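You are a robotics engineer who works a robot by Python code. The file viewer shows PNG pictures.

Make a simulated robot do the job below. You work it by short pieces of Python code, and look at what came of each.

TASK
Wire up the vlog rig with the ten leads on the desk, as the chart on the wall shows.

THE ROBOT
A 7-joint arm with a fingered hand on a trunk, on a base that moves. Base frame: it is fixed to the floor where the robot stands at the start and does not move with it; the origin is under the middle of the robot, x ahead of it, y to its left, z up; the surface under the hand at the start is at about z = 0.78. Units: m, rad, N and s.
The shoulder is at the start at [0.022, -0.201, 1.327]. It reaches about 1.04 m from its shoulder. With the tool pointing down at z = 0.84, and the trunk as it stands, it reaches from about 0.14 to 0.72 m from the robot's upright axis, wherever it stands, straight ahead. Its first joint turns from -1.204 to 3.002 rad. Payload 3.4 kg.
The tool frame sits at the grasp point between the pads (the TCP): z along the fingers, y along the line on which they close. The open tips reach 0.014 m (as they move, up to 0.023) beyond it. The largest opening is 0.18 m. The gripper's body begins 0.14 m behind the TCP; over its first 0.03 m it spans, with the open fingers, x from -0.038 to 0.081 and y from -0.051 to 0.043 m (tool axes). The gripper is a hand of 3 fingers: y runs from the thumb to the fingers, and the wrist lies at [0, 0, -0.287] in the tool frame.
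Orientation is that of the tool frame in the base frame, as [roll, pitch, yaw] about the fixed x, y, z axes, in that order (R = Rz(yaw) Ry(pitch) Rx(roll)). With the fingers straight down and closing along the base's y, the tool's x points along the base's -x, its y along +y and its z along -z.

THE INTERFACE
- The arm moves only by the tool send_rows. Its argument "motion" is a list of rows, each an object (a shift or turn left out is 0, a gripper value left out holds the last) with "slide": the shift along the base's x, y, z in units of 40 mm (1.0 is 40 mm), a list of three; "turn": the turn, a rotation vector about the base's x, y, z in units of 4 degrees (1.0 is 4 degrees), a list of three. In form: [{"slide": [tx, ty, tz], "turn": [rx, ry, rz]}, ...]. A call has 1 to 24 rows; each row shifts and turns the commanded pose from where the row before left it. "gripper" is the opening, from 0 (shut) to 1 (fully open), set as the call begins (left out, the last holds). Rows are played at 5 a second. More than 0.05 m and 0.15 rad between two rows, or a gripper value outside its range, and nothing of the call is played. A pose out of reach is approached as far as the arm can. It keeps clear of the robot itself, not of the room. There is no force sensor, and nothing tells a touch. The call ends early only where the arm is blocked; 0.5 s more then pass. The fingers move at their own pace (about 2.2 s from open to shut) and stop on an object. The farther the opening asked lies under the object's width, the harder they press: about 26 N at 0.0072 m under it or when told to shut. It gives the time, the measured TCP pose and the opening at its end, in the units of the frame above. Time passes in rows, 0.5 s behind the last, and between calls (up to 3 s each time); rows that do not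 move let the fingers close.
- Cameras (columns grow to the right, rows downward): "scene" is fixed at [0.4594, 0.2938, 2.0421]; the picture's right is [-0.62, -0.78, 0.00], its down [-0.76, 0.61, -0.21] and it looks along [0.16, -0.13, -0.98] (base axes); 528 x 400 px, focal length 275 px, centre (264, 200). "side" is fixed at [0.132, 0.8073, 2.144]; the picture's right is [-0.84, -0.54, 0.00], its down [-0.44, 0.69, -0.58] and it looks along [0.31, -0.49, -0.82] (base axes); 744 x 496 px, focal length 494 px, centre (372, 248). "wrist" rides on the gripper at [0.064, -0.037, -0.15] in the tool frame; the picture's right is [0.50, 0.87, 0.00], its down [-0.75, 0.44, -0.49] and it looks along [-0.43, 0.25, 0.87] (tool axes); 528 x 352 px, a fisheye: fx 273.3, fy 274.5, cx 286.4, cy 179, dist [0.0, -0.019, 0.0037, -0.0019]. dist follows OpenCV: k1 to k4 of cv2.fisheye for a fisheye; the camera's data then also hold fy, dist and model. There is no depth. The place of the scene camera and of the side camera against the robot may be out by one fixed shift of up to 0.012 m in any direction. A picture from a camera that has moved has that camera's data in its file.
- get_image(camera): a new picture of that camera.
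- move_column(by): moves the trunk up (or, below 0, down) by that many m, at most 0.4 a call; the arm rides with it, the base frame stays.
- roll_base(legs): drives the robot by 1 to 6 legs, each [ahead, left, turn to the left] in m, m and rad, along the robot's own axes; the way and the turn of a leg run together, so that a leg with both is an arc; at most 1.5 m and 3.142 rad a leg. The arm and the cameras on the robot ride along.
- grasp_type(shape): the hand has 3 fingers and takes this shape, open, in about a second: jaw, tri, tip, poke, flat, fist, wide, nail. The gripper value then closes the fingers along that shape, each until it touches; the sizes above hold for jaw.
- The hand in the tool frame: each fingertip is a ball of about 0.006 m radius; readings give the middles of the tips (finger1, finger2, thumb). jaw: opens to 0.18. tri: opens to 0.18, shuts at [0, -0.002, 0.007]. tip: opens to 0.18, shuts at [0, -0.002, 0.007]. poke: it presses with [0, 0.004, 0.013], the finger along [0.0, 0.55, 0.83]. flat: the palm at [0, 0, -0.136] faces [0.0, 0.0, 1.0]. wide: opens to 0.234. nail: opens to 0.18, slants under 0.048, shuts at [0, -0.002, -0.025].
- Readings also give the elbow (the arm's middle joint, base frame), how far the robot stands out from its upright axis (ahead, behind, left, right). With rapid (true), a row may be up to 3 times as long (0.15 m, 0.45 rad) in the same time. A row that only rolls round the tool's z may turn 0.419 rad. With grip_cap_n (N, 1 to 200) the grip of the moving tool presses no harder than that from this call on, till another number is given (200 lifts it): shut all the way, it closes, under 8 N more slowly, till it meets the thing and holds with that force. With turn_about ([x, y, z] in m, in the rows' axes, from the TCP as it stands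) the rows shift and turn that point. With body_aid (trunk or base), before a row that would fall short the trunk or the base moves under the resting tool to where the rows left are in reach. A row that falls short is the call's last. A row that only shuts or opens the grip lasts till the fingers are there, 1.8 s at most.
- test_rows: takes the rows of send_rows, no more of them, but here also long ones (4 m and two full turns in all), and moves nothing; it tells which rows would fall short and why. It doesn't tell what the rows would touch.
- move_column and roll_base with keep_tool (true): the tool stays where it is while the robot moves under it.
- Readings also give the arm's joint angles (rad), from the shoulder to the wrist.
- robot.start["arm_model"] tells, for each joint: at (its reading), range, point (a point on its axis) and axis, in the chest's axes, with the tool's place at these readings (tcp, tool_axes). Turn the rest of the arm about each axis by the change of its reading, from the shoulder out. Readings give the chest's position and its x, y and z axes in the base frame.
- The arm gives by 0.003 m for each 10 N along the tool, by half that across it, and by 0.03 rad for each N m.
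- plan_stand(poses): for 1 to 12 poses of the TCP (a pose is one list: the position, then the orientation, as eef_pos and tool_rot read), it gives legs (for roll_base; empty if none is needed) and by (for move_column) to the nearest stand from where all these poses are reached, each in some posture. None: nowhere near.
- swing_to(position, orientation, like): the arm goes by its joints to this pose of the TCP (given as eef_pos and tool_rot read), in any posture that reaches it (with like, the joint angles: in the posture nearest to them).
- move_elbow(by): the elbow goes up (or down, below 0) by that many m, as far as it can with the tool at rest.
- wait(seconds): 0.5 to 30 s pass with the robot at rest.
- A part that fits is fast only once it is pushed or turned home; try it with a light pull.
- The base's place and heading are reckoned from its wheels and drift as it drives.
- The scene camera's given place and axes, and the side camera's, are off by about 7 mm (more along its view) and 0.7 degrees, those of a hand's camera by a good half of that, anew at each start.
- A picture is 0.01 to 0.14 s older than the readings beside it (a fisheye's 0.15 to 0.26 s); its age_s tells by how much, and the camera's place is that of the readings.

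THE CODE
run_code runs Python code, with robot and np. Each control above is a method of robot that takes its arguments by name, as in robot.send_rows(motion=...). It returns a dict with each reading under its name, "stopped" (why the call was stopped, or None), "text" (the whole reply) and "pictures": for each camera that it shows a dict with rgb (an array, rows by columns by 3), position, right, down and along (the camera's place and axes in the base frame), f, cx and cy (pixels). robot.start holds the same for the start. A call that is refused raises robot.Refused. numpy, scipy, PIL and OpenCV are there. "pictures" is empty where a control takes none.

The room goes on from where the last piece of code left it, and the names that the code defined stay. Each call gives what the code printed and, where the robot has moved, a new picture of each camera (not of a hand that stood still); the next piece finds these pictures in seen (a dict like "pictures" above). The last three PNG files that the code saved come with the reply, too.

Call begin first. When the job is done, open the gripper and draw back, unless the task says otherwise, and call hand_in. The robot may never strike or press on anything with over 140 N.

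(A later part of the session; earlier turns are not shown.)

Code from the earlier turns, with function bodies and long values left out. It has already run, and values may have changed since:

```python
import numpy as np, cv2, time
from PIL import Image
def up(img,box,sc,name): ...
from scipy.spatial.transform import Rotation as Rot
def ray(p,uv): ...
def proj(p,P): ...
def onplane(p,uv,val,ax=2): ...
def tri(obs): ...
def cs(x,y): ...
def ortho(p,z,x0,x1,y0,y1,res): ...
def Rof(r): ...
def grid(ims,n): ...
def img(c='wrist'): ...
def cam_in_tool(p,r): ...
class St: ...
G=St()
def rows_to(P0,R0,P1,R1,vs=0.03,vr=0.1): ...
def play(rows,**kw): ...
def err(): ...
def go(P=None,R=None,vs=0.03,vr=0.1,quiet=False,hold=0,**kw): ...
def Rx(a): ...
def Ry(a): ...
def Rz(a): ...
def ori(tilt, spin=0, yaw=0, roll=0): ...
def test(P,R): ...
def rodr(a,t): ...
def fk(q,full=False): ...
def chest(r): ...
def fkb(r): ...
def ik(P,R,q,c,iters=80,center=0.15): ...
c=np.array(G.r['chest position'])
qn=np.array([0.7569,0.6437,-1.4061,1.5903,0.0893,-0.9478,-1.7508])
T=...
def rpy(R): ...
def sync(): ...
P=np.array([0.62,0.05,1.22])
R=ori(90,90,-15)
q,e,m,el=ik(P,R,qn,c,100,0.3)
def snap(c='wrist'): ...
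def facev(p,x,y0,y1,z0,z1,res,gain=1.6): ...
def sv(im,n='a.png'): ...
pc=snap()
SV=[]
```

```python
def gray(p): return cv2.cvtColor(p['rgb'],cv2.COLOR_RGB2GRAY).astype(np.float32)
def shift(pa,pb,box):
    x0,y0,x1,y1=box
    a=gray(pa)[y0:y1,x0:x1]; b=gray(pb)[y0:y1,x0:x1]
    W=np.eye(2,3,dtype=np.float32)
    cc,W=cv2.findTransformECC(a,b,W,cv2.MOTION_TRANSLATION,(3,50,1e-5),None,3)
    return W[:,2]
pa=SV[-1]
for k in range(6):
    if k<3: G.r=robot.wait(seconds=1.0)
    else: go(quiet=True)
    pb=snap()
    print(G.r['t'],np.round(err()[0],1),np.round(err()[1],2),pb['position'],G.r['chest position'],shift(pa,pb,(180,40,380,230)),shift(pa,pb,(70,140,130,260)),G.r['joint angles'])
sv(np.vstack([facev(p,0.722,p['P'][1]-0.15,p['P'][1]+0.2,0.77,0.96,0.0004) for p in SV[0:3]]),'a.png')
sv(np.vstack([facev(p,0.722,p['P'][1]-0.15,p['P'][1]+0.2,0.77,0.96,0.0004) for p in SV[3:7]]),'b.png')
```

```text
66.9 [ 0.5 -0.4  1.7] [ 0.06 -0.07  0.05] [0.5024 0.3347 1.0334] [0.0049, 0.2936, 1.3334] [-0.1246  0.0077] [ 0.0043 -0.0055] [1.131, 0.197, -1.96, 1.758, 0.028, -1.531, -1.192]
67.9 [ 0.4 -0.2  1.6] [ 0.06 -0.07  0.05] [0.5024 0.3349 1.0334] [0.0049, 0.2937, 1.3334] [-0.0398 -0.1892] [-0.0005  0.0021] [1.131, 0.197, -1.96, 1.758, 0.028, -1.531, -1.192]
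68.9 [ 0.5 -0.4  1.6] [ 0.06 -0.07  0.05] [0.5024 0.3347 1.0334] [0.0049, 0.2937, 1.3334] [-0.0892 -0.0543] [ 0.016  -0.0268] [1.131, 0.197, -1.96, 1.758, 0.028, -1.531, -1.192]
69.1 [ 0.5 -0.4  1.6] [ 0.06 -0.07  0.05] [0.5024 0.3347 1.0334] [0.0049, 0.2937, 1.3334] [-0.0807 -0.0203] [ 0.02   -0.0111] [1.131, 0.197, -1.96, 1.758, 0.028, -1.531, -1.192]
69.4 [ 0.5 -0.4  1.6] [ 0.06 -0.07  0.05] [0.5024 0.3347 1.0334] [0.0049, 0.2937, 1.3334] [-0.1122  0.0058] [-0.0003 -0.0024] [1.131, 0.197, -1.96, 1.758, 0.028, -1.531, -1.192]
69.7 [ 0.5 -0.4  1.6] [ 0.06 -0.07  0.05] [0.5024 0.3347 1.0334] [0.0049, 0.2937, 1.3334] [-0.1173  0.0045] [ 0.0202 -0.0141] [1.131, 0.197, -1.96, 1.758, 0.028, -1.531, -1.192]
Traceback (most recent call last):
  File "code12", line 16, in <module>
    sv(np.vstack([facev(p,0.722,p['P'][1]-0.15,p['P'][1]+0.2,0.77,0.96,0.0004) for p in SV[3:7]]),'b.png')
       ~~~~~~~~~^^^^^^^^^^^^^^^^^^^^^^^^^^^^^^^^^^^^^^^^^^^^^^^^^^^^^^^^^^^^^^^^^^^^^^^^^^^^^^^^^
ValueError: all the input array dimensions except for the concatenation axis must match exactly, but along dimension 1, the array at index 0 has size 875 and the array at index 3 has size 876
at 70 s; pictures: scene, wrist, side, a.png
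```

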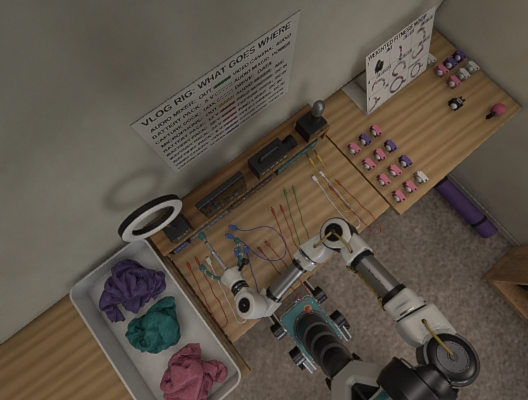

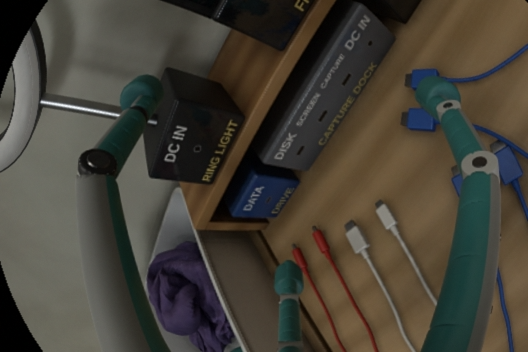

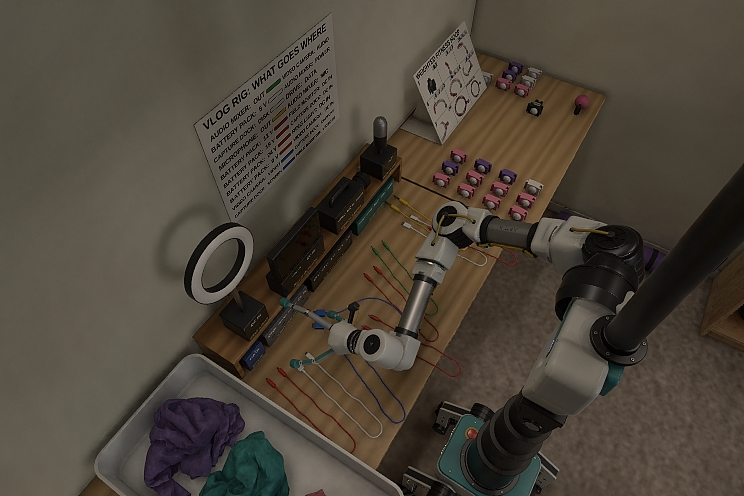

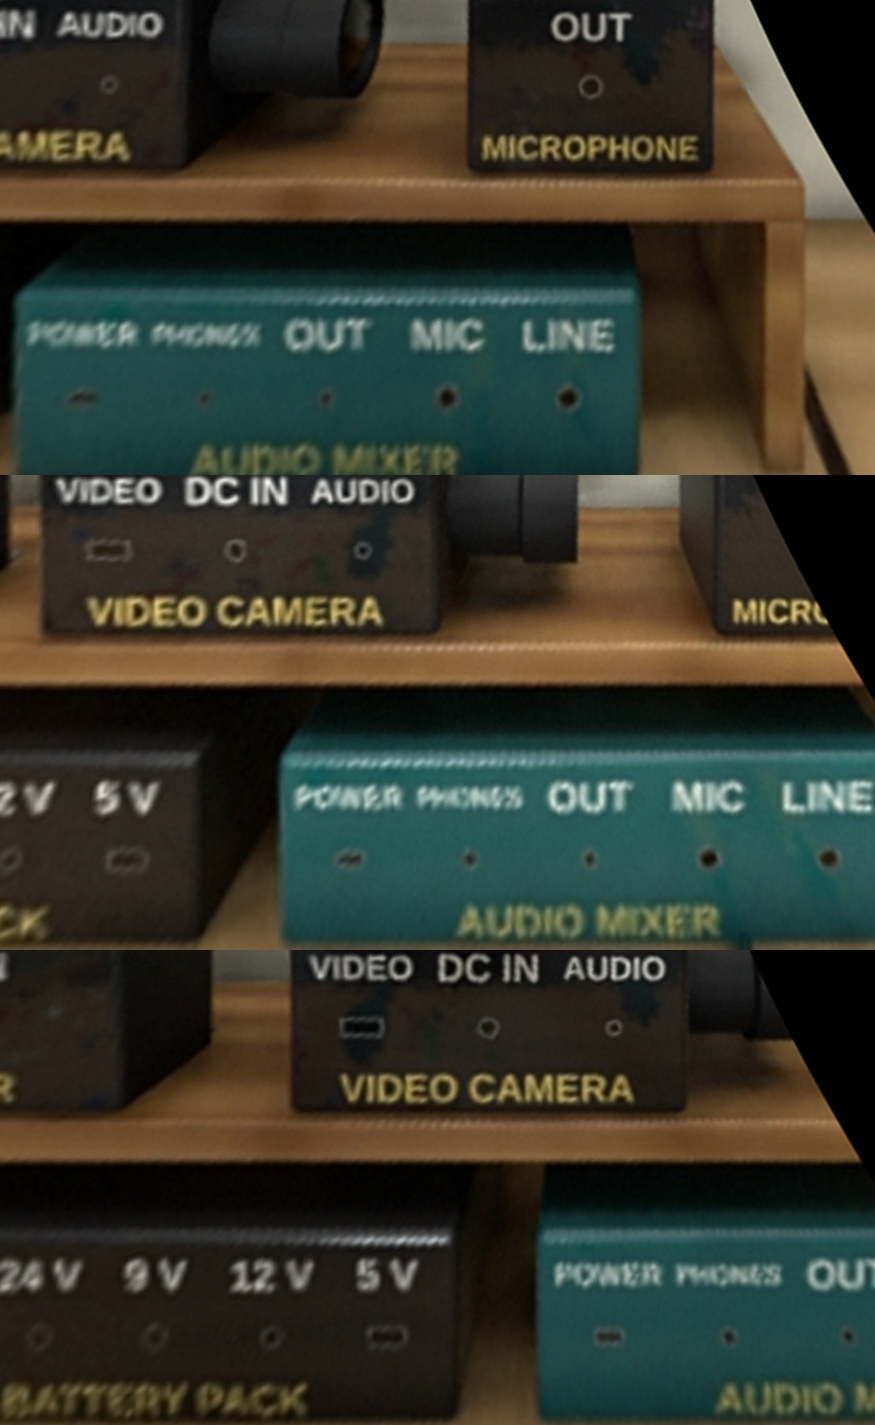

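```python
def facev(p,x,y0,y1,z0,z1,res,gain=1.6):
    ys=y1-res*np.arange(int(round((y1-y0)/res))); zs=z1-res*np.arange(int(round((z1-z0)/res)))
    Zg,Yg=np.meshgrid(zs,ys,indexing='ij')
    uv=proj(p,np.stack([np.full(Yg.size,x),Yg.ravel(),Zg.ravel()],1)).astype(np.float32)
    o=cv2.remap(p['rgb'],uv[:,0].reshape(Yg.shape),uv[:,1].reshape(Yg.shape),cv2.INTER_CUBIC)
    return np.clip(o*gain,0,255).astype(np.uint8)
def shot():
    G.r=robot.wait(seconds=0.6); return snap()
n0=len(SV)
go([0.63,0.46,0.90],ori(50,0,0),gripper=0.7)
for y in [0.46,0.37,0.28,0.19,0.1,0.01,-0.08,-0.17]:
    if not go([0.645,y,0.89],ori(50,0,0),quiet=True): break
    SV.append(shot()); print(y,np.round(err()[0],1),G.r['joint angles'],G.r['elbow'])
sv(grid([np.clip(p['rgb']*1.5,0,255).astype(np.uint8) for p in SV[n0:]],3))
```

```text
go [0.63 0.46 0.9 ] err mm [ 0.6  1.3 -0.2] deg [ 0.06 -0.02  0.04] w 0.1269 t 73.5
0.46 [0.2 0.3 0.2] [0.768, 0.0, -1.435, 1.431, -0.115, -1.415, -0.122] [0.29, 0.1265, 1.0498]
0.37 [-0.5 -1.1  0. ] [0.723, 0.22, -1.384, 1.651, -0.119, -1.407, -0.169] [0.2772, 0.0422, 1.0415]
0.28 [ 1.3 -1.4 -1.8] [0.695, 0.435, -1.344, 1.803, -0.093, -1.34, -0.19] [0.257, -0.0381, 1.0515]
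0.19 [ 0.6 -1.1 -1.3] [0.663, 0.642, -1.3, 1.899, -0.056, -1.227, -0.202] [0.2262, -0.1102, 1.0737]
0.1 [ 1.  -1.7 -2.9] [0.635, 0.843, -1.26, 1.937, -0.014, -1.07, -0.204] [0.1915, -0.1715, 1.106]
0.01 [-0.3  0.6 -0.8] [0.593, 1.026, -1.206, 1.936, 0.033, -0.885, -0.213] [0.1543, -0.2199, 1.1469]
-0.08 [ 1.8  0.3 -3.2] [0.578, 1.171, -1.194, 1.852, 0.075, -0.665, -0.209] [0.1251, -0.2497, 1.1851]
-0.17 [1.3 2.6 1. ] [0.565, 1.281, -1.175, 1.738, 0.148, -0.45, -0.251] [0.1025, -0.2651, 1.2172]
at 89 s; pictures: scene, wrist, side, a.png
```

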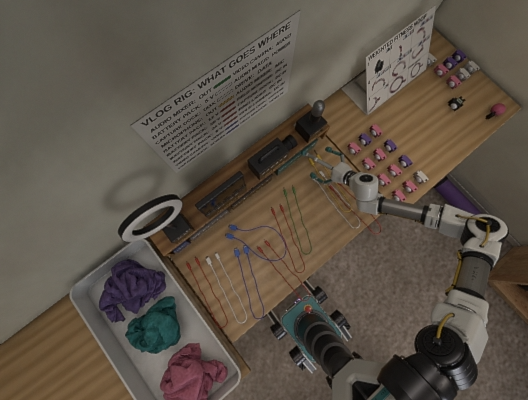

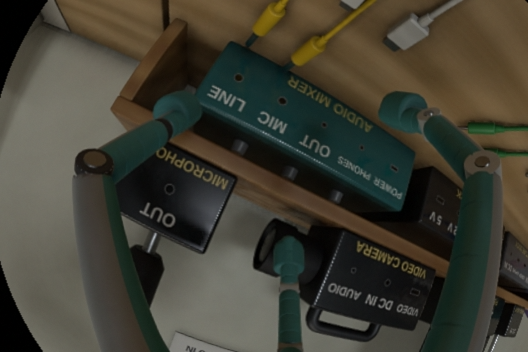

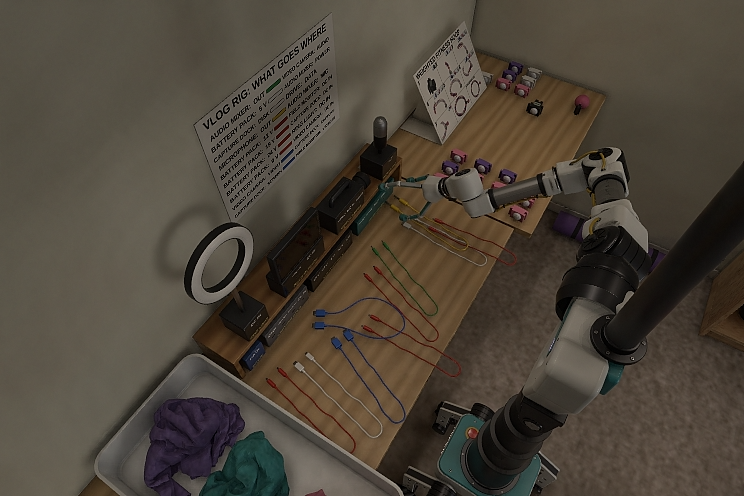

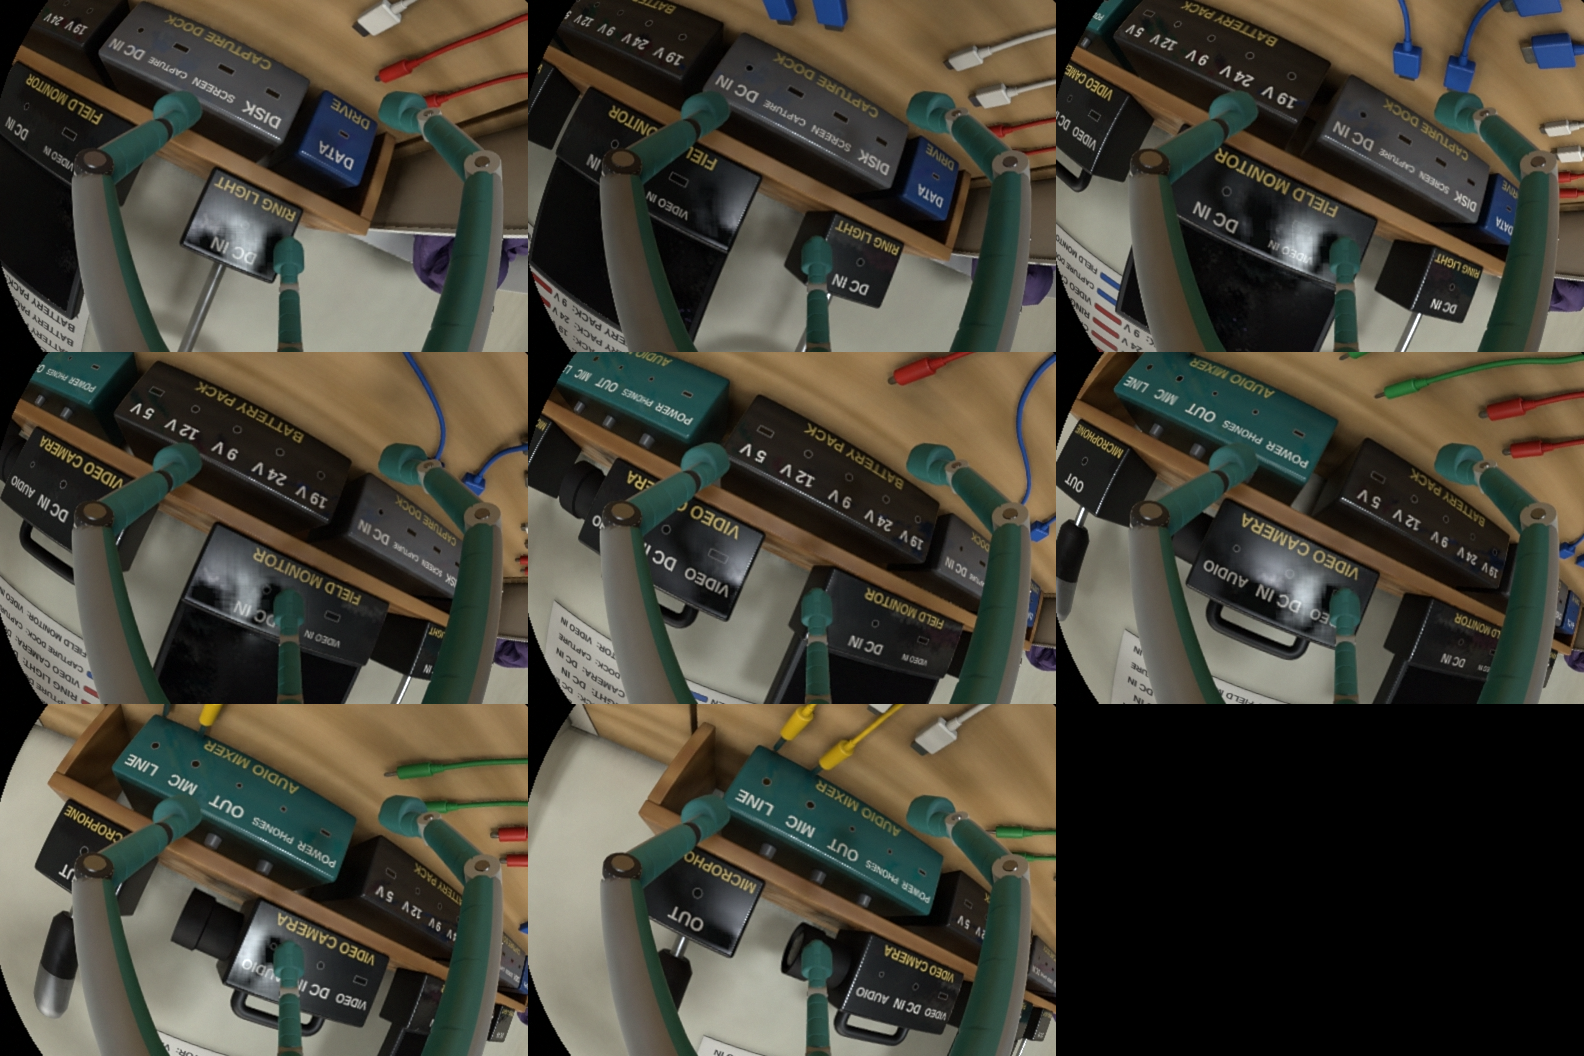

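```python
n0=len(SV)
go([0.63,-0.2,0.90],ori(50,90,0),gripper=0.6)
for y in [-0.24,-0.16,-0.08,0.0,0.08,0.16,0.24,0.32,0.40,0.48]:
    if not go([0.645,y,0.86],ori(50,90,0),quiet=True): break
    SV.append(shot()); print(y,np.round(err()[0],1),G.r['joint angles'],G.r['elbow'])
go([0.62,0.40,0.92],ori(55,90,0))
for y,t,sp,yw in [(0.35,65,150,0),(0.2,65,170,20),(0.1,60,150,-20),(0.0,65,170,0),(0.1,35,45,25),(0.2,30,20,-10),(0.3,55,45,25)]:
    if not go([0.62,y,0.92],ori(t,sp,yw),quiet=True): break
    SV.append(shot()); print(y,np.round(err()[0],1),G.r['joint angles'],G.r['elbow'])
sv(grid([np.clip(p['rgb']*1.5,0,255).astype(np.uint8) for p in SV[n0:n0+9]],3))
sv(grid([np.clip(p['rgb']*1.5,0,255).astype(np.uint8) for p in SV[n0+9:]],3),'b.png')
```

```text
go [ 0.63 -0.2   0.9 ] err mm [ 1.6  0.3 -2. ] deg [-0.    0.06  0.05] w 0.1077 t 92.6
-0.24 [ 0.8 -1.2 -0.6] [0.759, 1.3, -1.47, 1.461, -0.15, -0.164, -1.454] [0.1128, -0.268, 1.2313]
-0.16 [-2.1 -0.2 -3.3] [0.801, 1.26, -1.534, 1.639, -0.124, -0.382, -1.471] [0.1271, -0.2616, 1.2268]
-0.08 [ 4.   1.1 -0.6] [0.831, 1.173, -1.566, 1.763, -0.082, -0.593, -1.51] [0.1529, -0.2482, 1.206]
0.0 [ 2.5  0.5 -1.5] [0.864, 1.056, -1.609, 1.834, -0.073, -0.78, -1.504] [0.184, -0.2271, 1.1876]
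0.08 [ 0.4  1.4 -0.2] [0.866, 0.911, -1.614, 1.873, -0.061, -0.963, -1.513] [0.2186, -0.1893, 1.1545]
0.16 [ 1.4  1.7 -1.5] [0.89, 0.747, -1.646, 1.864, -0.047, -1.119, -1.499] [0.2519, -0.1414, 1.1297]
0.24 [ 2.8  1.3 -2.5] [0.89, 0.562, -1.646, 1.794, -0.033, -1.232, -1.499] [0.2843, -0.0835, 1.1096]
0.32 [ 1.6  1.6 -0.6] [0.892, 0.37, -1.648, 1.691, -0.019, -1.321, -1.497] [0.3066, -0.0149, 1.0917]
0.4 [1.1 2.2 0.1] [0.906, 0.176, -1.667, 1.539, 0.007, -1.361, -1.48] [0.3208, 0.06, 1.0893]
0.48 [ 2.1  1.7 -0.9] [0.908, -0.03, -1.676, 1.328, 0.03, -1.354, -1.473] [0.3192, 0.1383, 1.0857]
go [0.62 0.4  0.92] err mm [ 2.1  1.  -3.3] deg [-0.17  0.02  0.45] w 0.1078 t 111.3
0.35 [ 1.8  2.5 -0.4] [1.169, 0.286, -2.073, 1.789, -0.113, -1.52, -2.135] [0.3583, 0.0111, 1.1683]
0.2 [ 0.6  2.3 -0.5] [1.285, 0.841, -2.199, 1.92, -0.546, -0.876, -2.44] [0.279, -0.1738, 1.2274]
0.1 [ 0.7  0.9 -2.4] [1.098, 0.733, -1.92, 1.99, -0.075, -1.559, -2.147] [0.286, -0.1385, 1.174]
0.0 [ 2.1  0.9 -0.7] [1.201, 1.133, -2.108, 1.929, -0.546, -0.915, -2.377] [0.1901, -0.239, 1.2435]
0.1 [-0.2  0.9 -1.4] [1.218, 1.045, -1.703, 2.049, 0.703, -0.82, -1.464] [0.2253, -0.223, 1.2468]
0.2 [ 1.   1.2 -1.6] [1.084, 0.606, -1.517, 1.96, 0.585, -1.501, -0.358] [0.3173, -0.1021, 1.1725]
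0.3 [ 0.1  1.8 -1.1] [1.079, 0.696, -1.819, 1.957, -0.089, -0.899, -0.822] [0.2917, -0.1294, 1.1708]
at 135 s; pictures: scene, wrist, side, a.png, b.png
```

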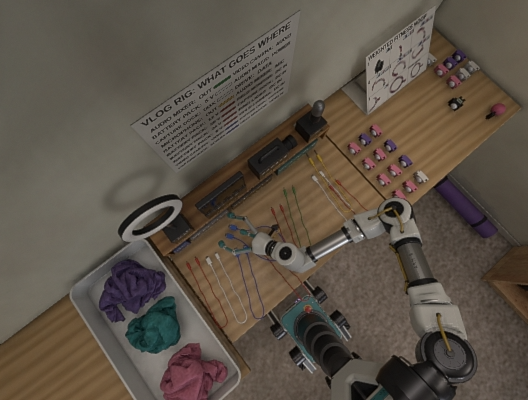

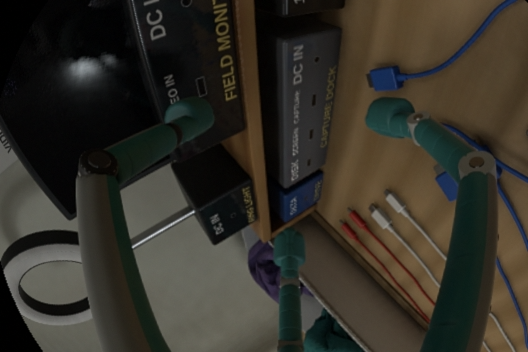

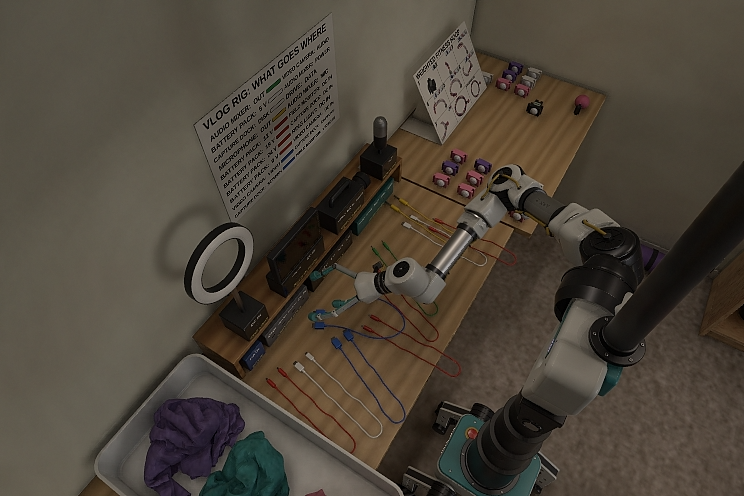

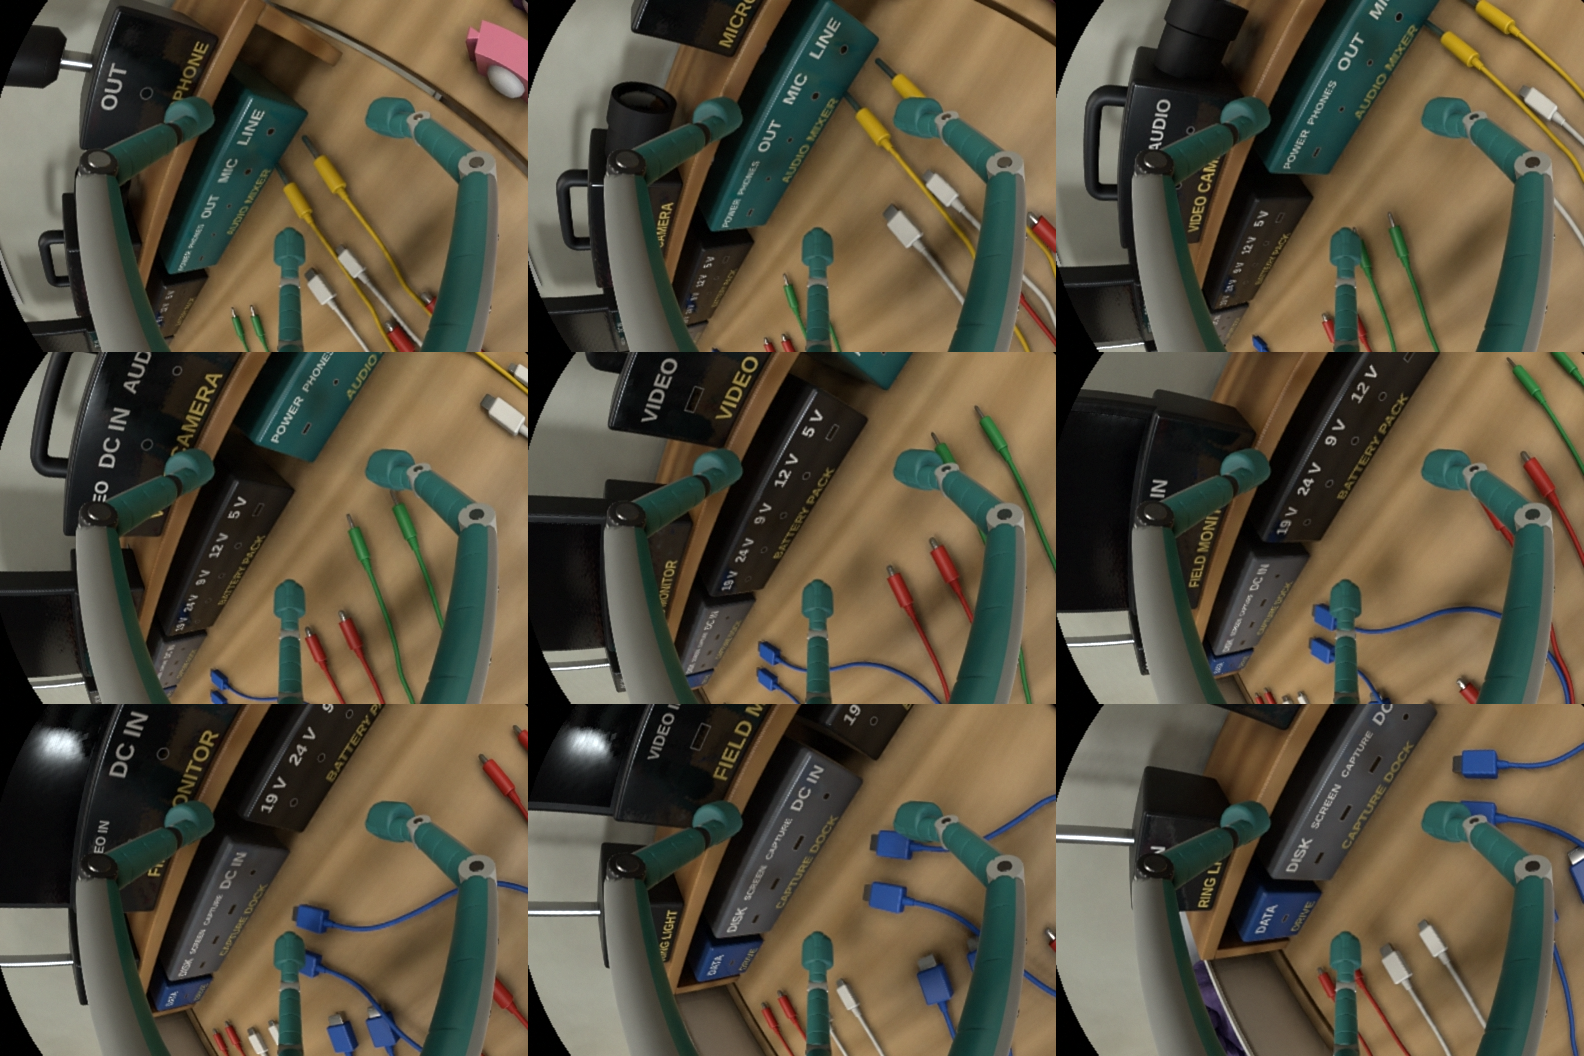

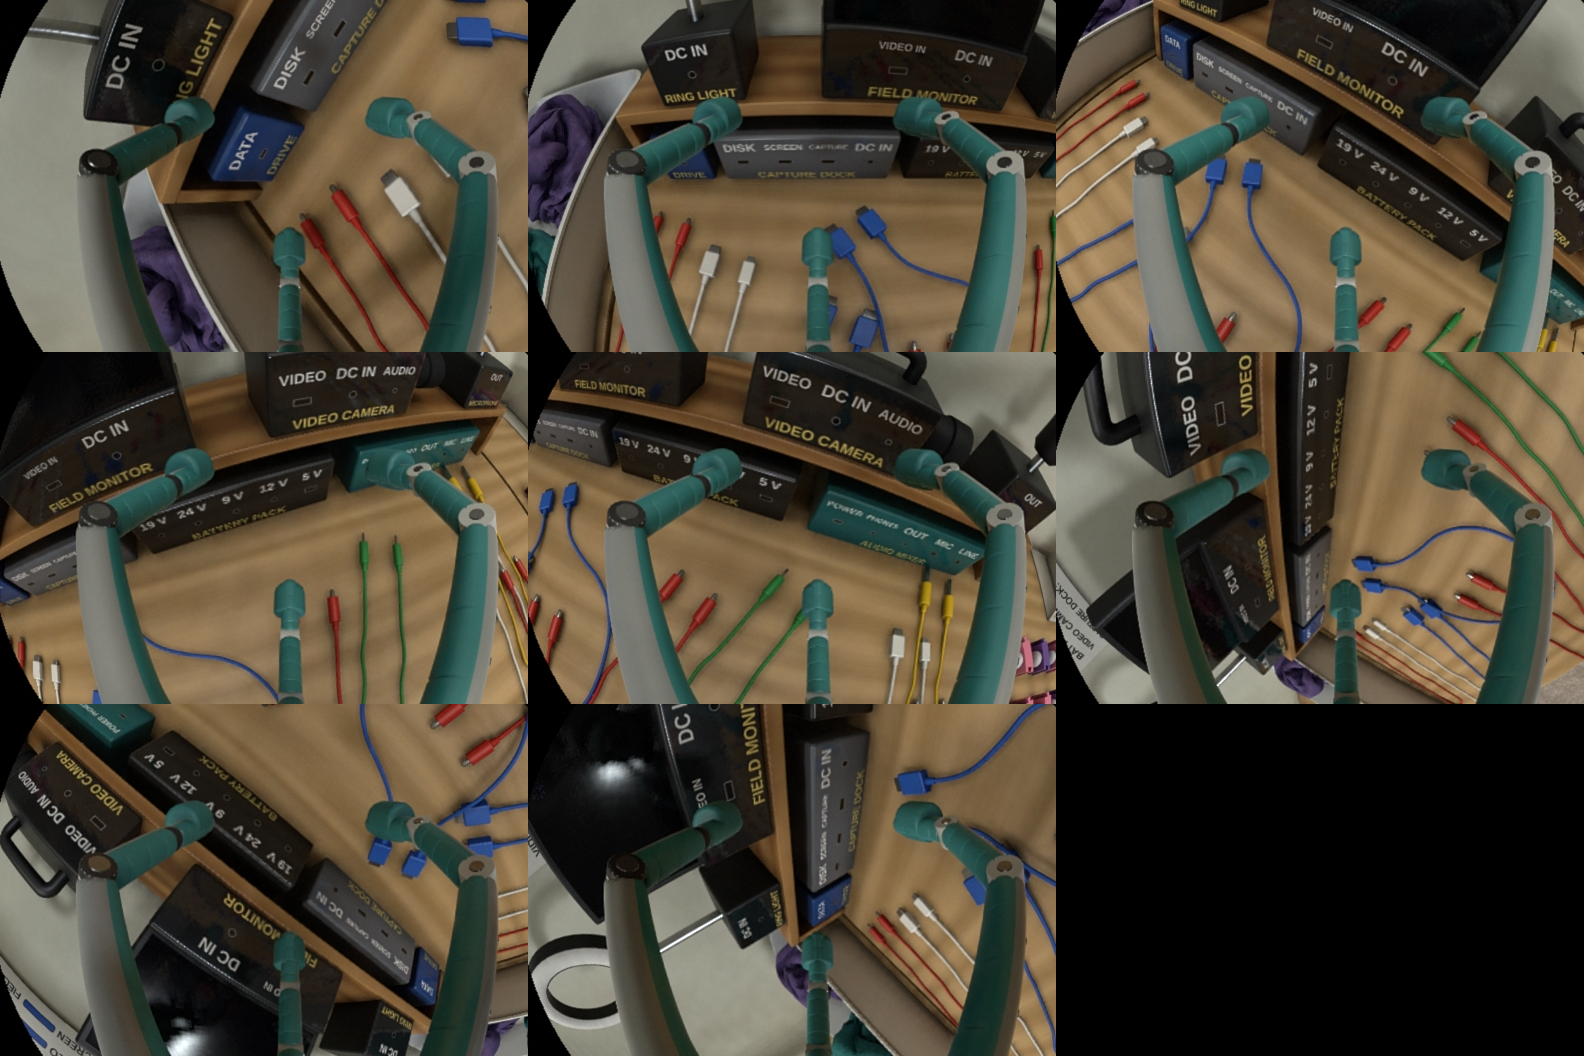

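```python
cts=[cam_in_tool(p,p['r']) for p in SV[7:]]
HE_t=np.mean([q['position'] for q in cts],0)
M=np.mean([np.array([q['right'],q['down'],q['along']]).T for q in cts],0); u_,_,v_=np.linalg.svd(M); HE_R=u_@v_
print(HE_t,np.std([q['position'] for q in cts],0),HE_R.T)
HE0=(HE_t.copy(),HE_R.copy())
def setcam(p,C,Rc):
    p['position']=np.array(C); p['right'],p['down'],p['along']=Rc[:,0].copy(),Rc[:,1].copy(),Rc[:,2].copy()
def camR(p): return np.array([p['right'],p['down'],p['along']]).T
for p in SV:
    p['given']=(p['position'].copy(),camR(p))
    setcam(p,p['P']+p['R']@HE_t,p['R']@HE_R)
    p['g']=gray(p)
def patch(p,X,hw,hh,res,e1=np.array([0,-1.,0]),e2=np.array([0,0,-1.]),key='g'):
    a=np.arange(-hw,hw+1)*res; b=np.arange(-hh,hh+1)*res
    B,A=np.meshgrid(b,a,indexing='ij')
    uv=proj(p,X+A.ravel()[:,None]*e1+B.ravel()[:,None]*e2).astype(np.float32)
    return cv2.remap(p[key],uv[:,0].reshape(A.shape),uv[:,1].reshape(A.shape),cv2.INTER_CUBIC)
def hp(a,s1=1.0,s2=6): return cv2.GaussianBlur(a,(0,0),s1)-cv2.GaussianBlur(a,(0,0),s2)
for name,y,z,ii in [('dock',0.36,0.83,[7,8,9,6,22]),('bat',0.11,0.83,[10,11,12,19,3]),('mix',-0.13,0.83,[13,14,0,16,17]),('cam',-0.03,0.95,[1,2,13,14])]:
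    out=[]
    for x in np.arange(0.70,0.78,0.002):
        ps=[hp(patch(SV[i],np.array([x,y,z]),60,30,0.001)) for i in ii]
        out.append((np.mean([cv2.matchTemplate(a,ps[0][8:-8,8:-8],cv2.TM_CCOEFF_NORMED)[6:11,6:11].max() for a in ps[1:]]),x))
    print(name,sorted(out)[::-1][:3])
sv(np.vstack([facev(SV[i],0.735,SV[i]['P'][1]-0.2,SV[i]['P'][1]+0.2,0.76,1.0,0.0005) for i in [8,10,12,14]]),'a.png')
```

```text
[ 0.0637 -0.0371 -0.1508] [0.0009 0.001  0.0008] [[ 0.4998  0.8662  0.001 ]
 [-0.7541  0.4357 -0.4914]
 [-0.4261  0.2448  0.8709]]
dock [(np.float32(0.80232084), np.float64(0.704)), (np.float32(0.7943423), np.float64(0.702)), (np.float32(0.77685106), np.float64(0.706))]
bat [(np.float32(0.75718147), np.float64(0.71)), (np.float32(0.7030918), np.float64(0.712)), (np.float32(0.63539183), np.float64(0.708))]
mix [(np.float32(0.5619681), np.float64(0.702)), (np.float32(0.5556939), np.float64(0.704)), (np.float32(0.5414723), np.float64(0.7))]
cam [(np.float32(0.70154047), np.float64(0.714)), (np.float32(0.6843505), np.float64(0.716)), (np.float32(0.6540169), np.float64(0.712))]
at 135 s; pictures: a.png
```

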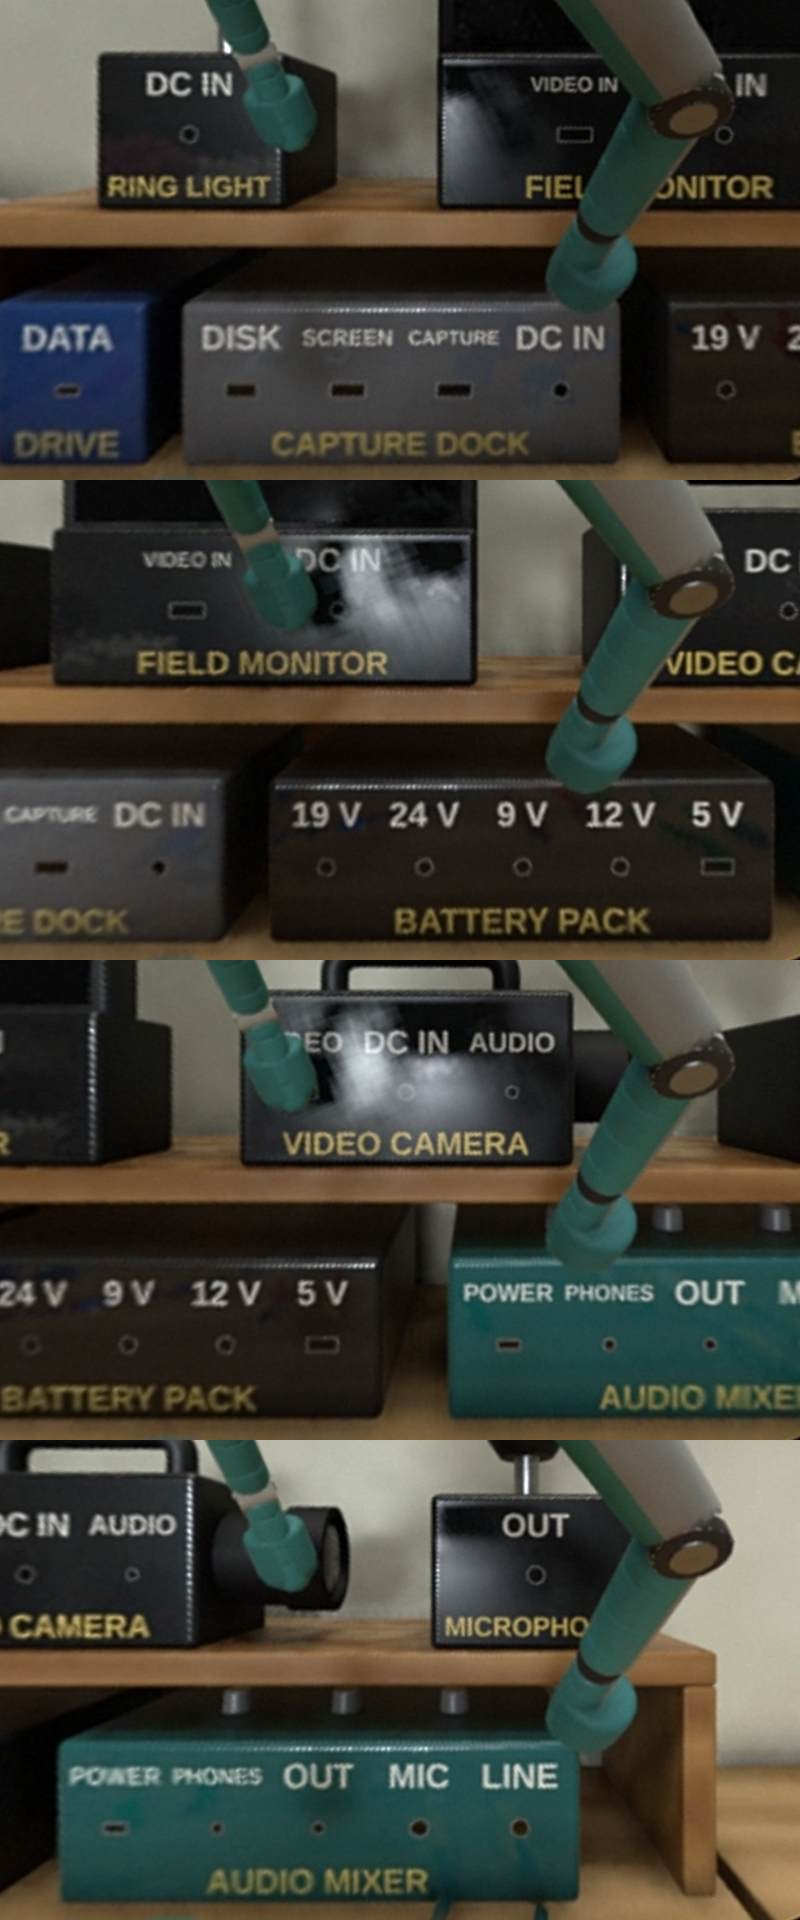

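```python
from scipy.optimize import least_squares
from scipy.sparse import lil_matrix
W={8:[('ring',189,84,48),('ring',140,187,36),('ring',225,187,48),('mon',574,84,48),('drv',67,338,48),('drv',67,444,55),('dock',241,338,44),('dock',347,338,48),('dock',454,338,48),('dock',560,338,48),('dock',310,444,44),('dock',385,444,40),('dock',478,444,55)],
10:[('mon',183,183,50),('mon',275,183,42),('mon',350,183,42),('mon',338,80,48),('bat',326,335,40),('bat',424,335,40),('bat',522,335,32),('bat',620,335,40),('bat',717,335,32),('bat',435,441,45),('bat',515,441,40),('bat',605,441,48)],
12:[('cam',300,82,46),('cam',406,82,46),('cam',512,82,46),('cam',330,184,50),('cam',422,184,40),('cam',495,184,38),('mix',508,333,46),('mix',609,333,46)],
14:[('mic',535,86,38),('mic',490,187,48),('mic',580,187,44),('mix',318,337,38),('mix',419,337,34),('mix',520,337,42),('mix',259,442,55),('mix',374,442,55)]}
LM=[]
for i,ws in W.items():
    for d,u,v,hw in ws:
        X=np.array([0.735,SV[i]['P'][1]+0.2-u*0.0005,1.0-v*0.0005])
        X=onplane(SV[i],proj(SV[i],X),0.706 if X[2]<0.88 else 0.714,0)[0]
        LM.append(dict(dev=d,X=X,hw=int(hw*0.86),hh=17,ref=i))
LM[16]['ref']=9; LM[25]['ref']=2; LM[26]['ref']=2; LM[35]['ref']=0
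RES=0.0005
def subpk(m):
    j,i=np.unravel_index(np.argmax(m),m.shape)
    if j in(0,m.shape[0]-1) or i in(0,m.shape[1]-1): return None
    g=np.array([m[j,i+1]-m[j,i-1],m[j+1,i]-m[j-1,i]])/2
    hxy=(m[j+1,i+1]-m[j+1,i-1]-m[j-1,i+1]+m[j-1,i-1])/4
    H=np.array([[m[j,i+1]-2*m[j,i]+m[j,i-1],hxy],[hxy,m[j+1,i]-2*m[j,i]+m[j-1,i]]])
    try: d=-np.linalg.solve(H,g)
    except Exception: return None
    if np.abs(d).max()>1.2: return None
    return i+d[0],j+d[1],m[j,i]
def inimg(p,uv,mg=4):
    return (uv[:,0]>mg)&(uv[:,0]<527-mg)&(uv[:,1]>mg)&(uv[:,1]<351-mg)&(np.hypot(uv[:,0]-286,uv[:,1]-179)<280)
def mkT(L,p,X):
    return hp(patch(p,X,L['hw']+12,L['hh']+12,RES),1.2,8)[12:-12,12:-12]
def match(L,p,srch=20,thr=0.7):
    X=L['X']; d=X-p['position']; dist=np.linalg.norm(d)
    if d[0]/dist<0.3 or dist>0.45 or d@p['along']<0: return None
    cr=np.array([[0,a*L['hw']*RES,b*L['hh']*RES] for a in(-1,1) for b in(-1,1)])+X
    if not inimg(p,proj(p,cr),0).all(): return None
    a=hp(patch(p,X,L['hw']+srch+12,L['hh']+srch+12,RES),1.2,8)[12:-12,12:-12]
    k=subpk(cv2.matchTemplate(a,L['T'],cv2.TM_CCOEFF_NORMED))
    if k is None or k[2]<thr: return None
    Xo=X+np.array([0,-(k[0]-srch)*RES,-(k[1]-srch)*RES])
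    return proj(p,Xo)[0],k[2],Xo
for L in LM: L['T']=mkT(L,SV[L['ref']],L['X'])
def allobs(srch,thr):
    O=[]
    for j,L in enumerate(LM):
        for i,p in enumerate(SV):
            m=match(L,p,srch,thr)
            if m: O.append((i,j,m[0],m[1],m[2]))
    return O
O=allobs(24,0.65); print(len(O),np.bincount([o[1] for o in O]),np.bincount([o[0] for o in O]))
KK=dict(f=273.3,fy=274.5,cx=286.4,cy=179.0)
def projc(c,K):
    k=[0,-0.019,0.0037,-0.0019]; r=np.hypot(c[:,0],c[:,1]); t=np.arctan2(r,c[:,2])
    td=t*(1+k[1]*t**4+k[2]*t**6+k[3]*t**8); s_=td/np.maximum(r,1e-12)
    return np.stack([K[2]+K[0]*c[:,0]*s_,K[3]+K[1]*c[:,1]*s_],1)
def BA(O,sk=0.01,sp=0.0008,sr=0.002):
    n=len(SV); m=len(LM)
    I=np.array([o[0] for o in O]); J=np.array([o[1] for o in O]); U=np.array([o[2] for o in O])
    Ps=np.array([p['P'] for p in SV]); Rs=np.array([p['R'] for p in SV]); X0=np.array([L['X'] for L in LM])
    K0=np.array([273.3,274.5,286.4,179.0])
    def un(x):
        t=HE0[0]+x[:3]*1e-3; Rh=HE0[1]@Rot.from_rotvec(x[3:6]*1e-3).as_matrix(); K=K0+x[6:10]
        d=x[10:10+6*n].reshape(n,6)*1e-3; X=X0+x[10+6*n:].reshape(m,3)*1e-3
        Rt=Rot.from_rotvec(d[:,3:]).as_matrix()@Rs
        return t,Rh,K,d,X,Ps+d[:,:3]+Rt@t,Rt@Rh
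    def f(x):
        t,Rh,K,d,X,C,Rc=un(x)
        e=(projc(np.einsum('nji,nj->ni',Rc[I],X[J]-C[I]),K)-U)/0.15
        nr=np.linalg.norm(e,axis=1,keepdims=True); e=e*np.sqrt(4*np.log1p(nr**2/4))/np.maximum(nr,1e-9)
        return np.r_[e.ravel(),(d[:,:3]/sp).ravel(),(d[:,3:]/sr).ravel(),x[:3]/5,x[3:6]/10,x[6:10]/sk,x[10+6*n:]/30]
    x=np.zeros(10+6*n+3*m)
    x=least_squares(f,x,method='trf',max_nfev=60,x_scale='jac').x
    t,Rh,K,d,X,C,Rc=un(x)
    e=projc(np.einsum('nji,nj->ni',Rc[I],X[J]-C[I]),K)-U
    print('HE',x[:6],'K',x[6:10],'med err',np.median(np.linalg.norm(e,axis=1)),'outl',(np.linalg.norm(e,axis=1)>1).sum(),'pose sd',d.std(0)*1e3)
    return t,Rh,K,d,X,C,Rc,e
t0=time.time(); B=BA(O); print(time.time()-t0)
```

```text
578 [ 8 11 12 13 12 11 15 18 20 21 17 18 19 17 20 17 13 21 20 19 19 20 20 18 17 11 12  8 16 13 14 14 11  6  5  4 12  9  8 10  9] [17 21 24 20 21 17 12 16 19 25 25 23 25 22 17 11  9 16 13 17 16 16 12  9  7 19 19 27 23 18 27 15]
HE [ 1.5283 -3.8332  4.1283 -2.4362  3.7286 -2.7369] K [-0.0031  0.0045  0.0003 -0.0007] med err 0.05666950168338444 outl 0 pose sd [1.0873 1.3035 1.3003 1.2584 1.7245 1.2473]
1.756417989730835
at 135 s; pictures: none, as the robot has not moved
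```

```python
def applyBA(B):
    global HE_t,HE_R
    t,Rh,K,d,X,C,Rc,e=B; HE_t,HE_R=t,Rh
    for i,p in enumerate(SV): setcam(p,C[i],Rc[i])
    for j,L in enumerate(LM): L['X']=X[j]
def avgT(O):
    for j,L in enumerate(LM):
        acc=0;ws=0
        for o in O:
            if o[1]!=j: continue
            p=SV[o[0]]; d=L['X']-p['position']; w=(d[0]/np.linalg.norm(d)**2)**3*max(o[3]-0.7,0.01)**2
            a=mkT(L,p,L['X']); acc=acc+w*a/a.std(); ws+=w
        L['T']=(acc/ws).astype(np.float32)
for it in range(2):
    applyBA(B); O=allobs(8,0.7); avgT(O); O=allobs(8,0.78); print(len(O)); B=BA(O)
applyBA(B)
B2=BA(O,sk=2.0)
for i,p in enumerate(SV): print(i,np.round(p['P'],2),np.round(B[3][i]*1e3,1),np.round(np.array(p['r']['eef_pos'])*1e3-p['P']*1e3,1))
DEV={}
for d in ['ring','mon','cam','mic','drv','dock','bat','mix']:
    X=np.array([L['X'] for L in LM if L['dev']==d]); print(d,np.round(X*1000,1).tolist()); DEV[d]=X
```

```text
558
HE [ 1.5253 -3.8635  4.3795 -2.5016  3.7786 -2.6824] K [-0.003   0.0043  0.0004 -0.0006] med err 0.051064604522289836 outl 0 pose sd [1.1034 1.3077 1.2903 1.2488 1.7032 1.2946]
558
HE [ 1.5253 -3.8636  4.3871 -2.5012  3.7779 -2.682 ] K [-0.0029  0.0043  0.0005 -0.0006] med err 0.051541822670896645 outl 0 pose sd [1.1041 1.308  1.2897 1.2482 1.7042 1.2966]
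HE [ 1.7561 -3.8855  4.2312 -2.9356  4.203  -2.814 ] K [0.2576 0.4681 0.2037 0.0751] med err 0.046810539923104424 outl 0 pose sd [1.1238 1.3142 1.293  1.2049 1.7026 1.2627]
0 [ 0.61 -0.2   0.92] [-0.1  0.9  1.6 -2.3 -7.   1.1] [ 0.1 -0.1 -2.9]
1 [ 0.61 -0.1   0.92] [-1.3  0.5  0.2 -0.4  0.8 -1.4] [-0.2  1.1 -0.9]
2 [0.61 0.   0.92] [ 1.4  1.   0.1  0.3 -0.  -1.5] [ 3.1  0.9 -1.3]
3 [0.61 0.1  0.92] [-1.7 -0.8  0.1  2.5  1.5 -2.4] [-0.2 -0.7  0. ]
4 [0.61 0.2  0.92] [-0.7 -4.3  0.2 -0.4  0.7 -2.4] [ 0.4 -1.5  0.3]
5 [0.61 0.3  0.92] [-3.1 -2.9  4.3  2.3  2.  -1.7] [-2.8 -3.2  4.1]
6 [0.61 0.4  0.92] [-0.7 -1.   1.8 -0.5  0.2 -0.9] [ 0.5 -0.2  1.7]
7 [0.64 0.46 0.89] [ 0.   0.4  1.1  0.6 -0.2  0. ] [0.2 0.3 0.2]
8 [0.64 0.37 0.89] [-1.5 -0.9  1.2  0.2 -0.4 -0.3] [-0.5 -1.1  0. ]
9 [0.64 0.28 0.89] [-0.1 -0.9  0.1 -0.5 -0.9 -0.1] [ 1.3 -1.4 -1.8]
10 [0.64 0.19 0.89] [ 0.9 -0.9 -0.6 -0.1 -1.1 -0.3] [ 0.6 -1.1 -1.3]
11 [0.64 0.1  0.89] [ 1.4 -0.  -1.9 -0.4 -1.1 -0.3] [ 1.  -1.7 -2.9]
12 [0.64 0.01 0.89] [-0.8  0.1  0.2 -0.6 -1.1 -0.1] [-0.3  0.6 -0.8]
13 [ 0.64 -0.08  0.89] [ 1.3  0.8 -1.9 -0.7 -0.6 -0.3] [ 1.8  0.3 -3.2]
14 [ 0.64 -0.17  0.89] [ 1.   1.1  1.7 -0.9 -1.3  0.2] [1.3 2.6 1. ]
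15 [ 0.64 -0.24  0.86] [ 0.5 -2.2  0.5 -1.5 -0.4 -0.4] [ 0.8 -1.2 -0.6]
16 [ 0.64 -0.16  0.86] [-1.6 -0.7 -2.7 -1.6  0.5 -0.9] [-2.1 -0.2 -3.3]
17 [ 0.64 -0.08  0.86] [ 1.9  1.1 -0.9 -1.1  0.2 -0.3] [ 4.   1.1 -0.6]
18 [0.64 0.   0.86] [ 2.1  0.1 -0.8 -1.  -0.1 -0.7] [ 2.5  0.5 -1.5]
19 [0.64 0.08 0.86] [ 0.3  1.2  0.5 -0.7 -0.5 -0. ] [ 0.4  1.4 -0.2]
20 [0.64 0.16 0.86] [-0.5  1.   0.2 -0.6 -0.4  0. ] [ 1.4  1.7 -1.5]
21 [0.64 0.24 0.86] [ 1.2 -0.  -1.7 -0.3  0.7 -0.2] [ 2.8  1.3 -2.5]
22 [0.64 0.32 0.86] [-0.3  1.2 -0.2 -0.2  0.7 -0.4] [ 1.6  1.6 -0.6]
23 [0.64 0.4  0.86] [ 0.1  1.1  0.   0.2  0.7 -0. ] [1.1 2.2 0.1]
24 [0.64 0.48 0.86] [ 0.6  0.1 -1.3  1.6  1.   0.3] [ 2.1  1.7 -0.9]
25 [0.62 0.35 0.92] [ 0.4  0.7 -0.8 -0.3  0.3  3. ] [ 1.8  2.5 -0.4]
26 [0.62 0.2  0.92] [-0.7  0.4 -0.8 -2.2  1.2 -2.3] [ 0.6  2.3 -0.5]
27 [0.62 0.1  0.92] [-0.5  1.1 -0.6 -0.2  4.5 -0. ] [ 0.7  0.9 -2.4]
28 [0.62 0.   0.92] [ 0.2 -0.6  0.5  2.4  0.   2.6] [ 2.1  0.9 -0.7]
29 [0.62 0.1  0.92] [-0.5  0.3  0.1  0.   0.8 -1. ] [-0.2  0.9 -1.4]
30 [0.62 0.2  0.92] [ 0.3  2.4 -0.2  1.6  1.3 -1.3] [ 1.   1.2 -1.6]
31 [0.62 0.3  0.92] [ 0.2 -0.1 -0.  -2.8 -1.5  3. ] [ 0.1  1.8 -1.1]
ring [[718.1, 461.9, 954.0], [718.2, 484.8, 906.1], [718.5, 445.3, 906.2]]
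mon [[720.0, 282.5, 954.3], [720.1, 284.4, 906.1], [720.6, 241.8, 906.2], [721.0, 206.9, 906.3], [720.7, 211.0, 954.9]]
cam [[722.4, 51.8, 956.6], [722.8, 2.9, 956.6], [723.3, -47.6, 954.4], [722.7, 38.4, 906.2], [723.1, -5.1, 906.3], [723.4, -39.7, 906.2]]
mic [[725.1, -237.4, 954.3], [725.1, -216.2, 906.4], [725.5, -257.6, 908.3]]
drv [[710.1, 512.1, 839.1], [710.3, 512.2, 791.6]]
dock [[710.8, 434.1, 839.1], [711.3, 386.5, 839.0], [711.9, 338.3, 838.9], [712.3, 290.4, 838.9], [711.2, 403.1, 791.5], [711.6, 369.4, 791.4], [712.1, 327.4, 791.3]]
bat [[713.1, 215.6, 838.8], [713.5, 171.6, 838.8], [714.0, 127.5, 838.7], [714.4, 83.3, 838.7], [714.8, 39.5, 838.7], [713.7, 166.6, 791.4], [714.1, 130.6, 791.3], [714.6, 90.0, 791.1]]
mix [[715.7, -45.4, 839.0], [716.1, -91.7, 839.1], [716.5, -137.6, 838.9], [716.9, -183.7, 838.9], [717.4, -229.8, 838.9], [716.4, -110.8, 791.1], [716.9, -163.3, 791.0]]
at 135 s; pictures: none, as the robot has not moved
```

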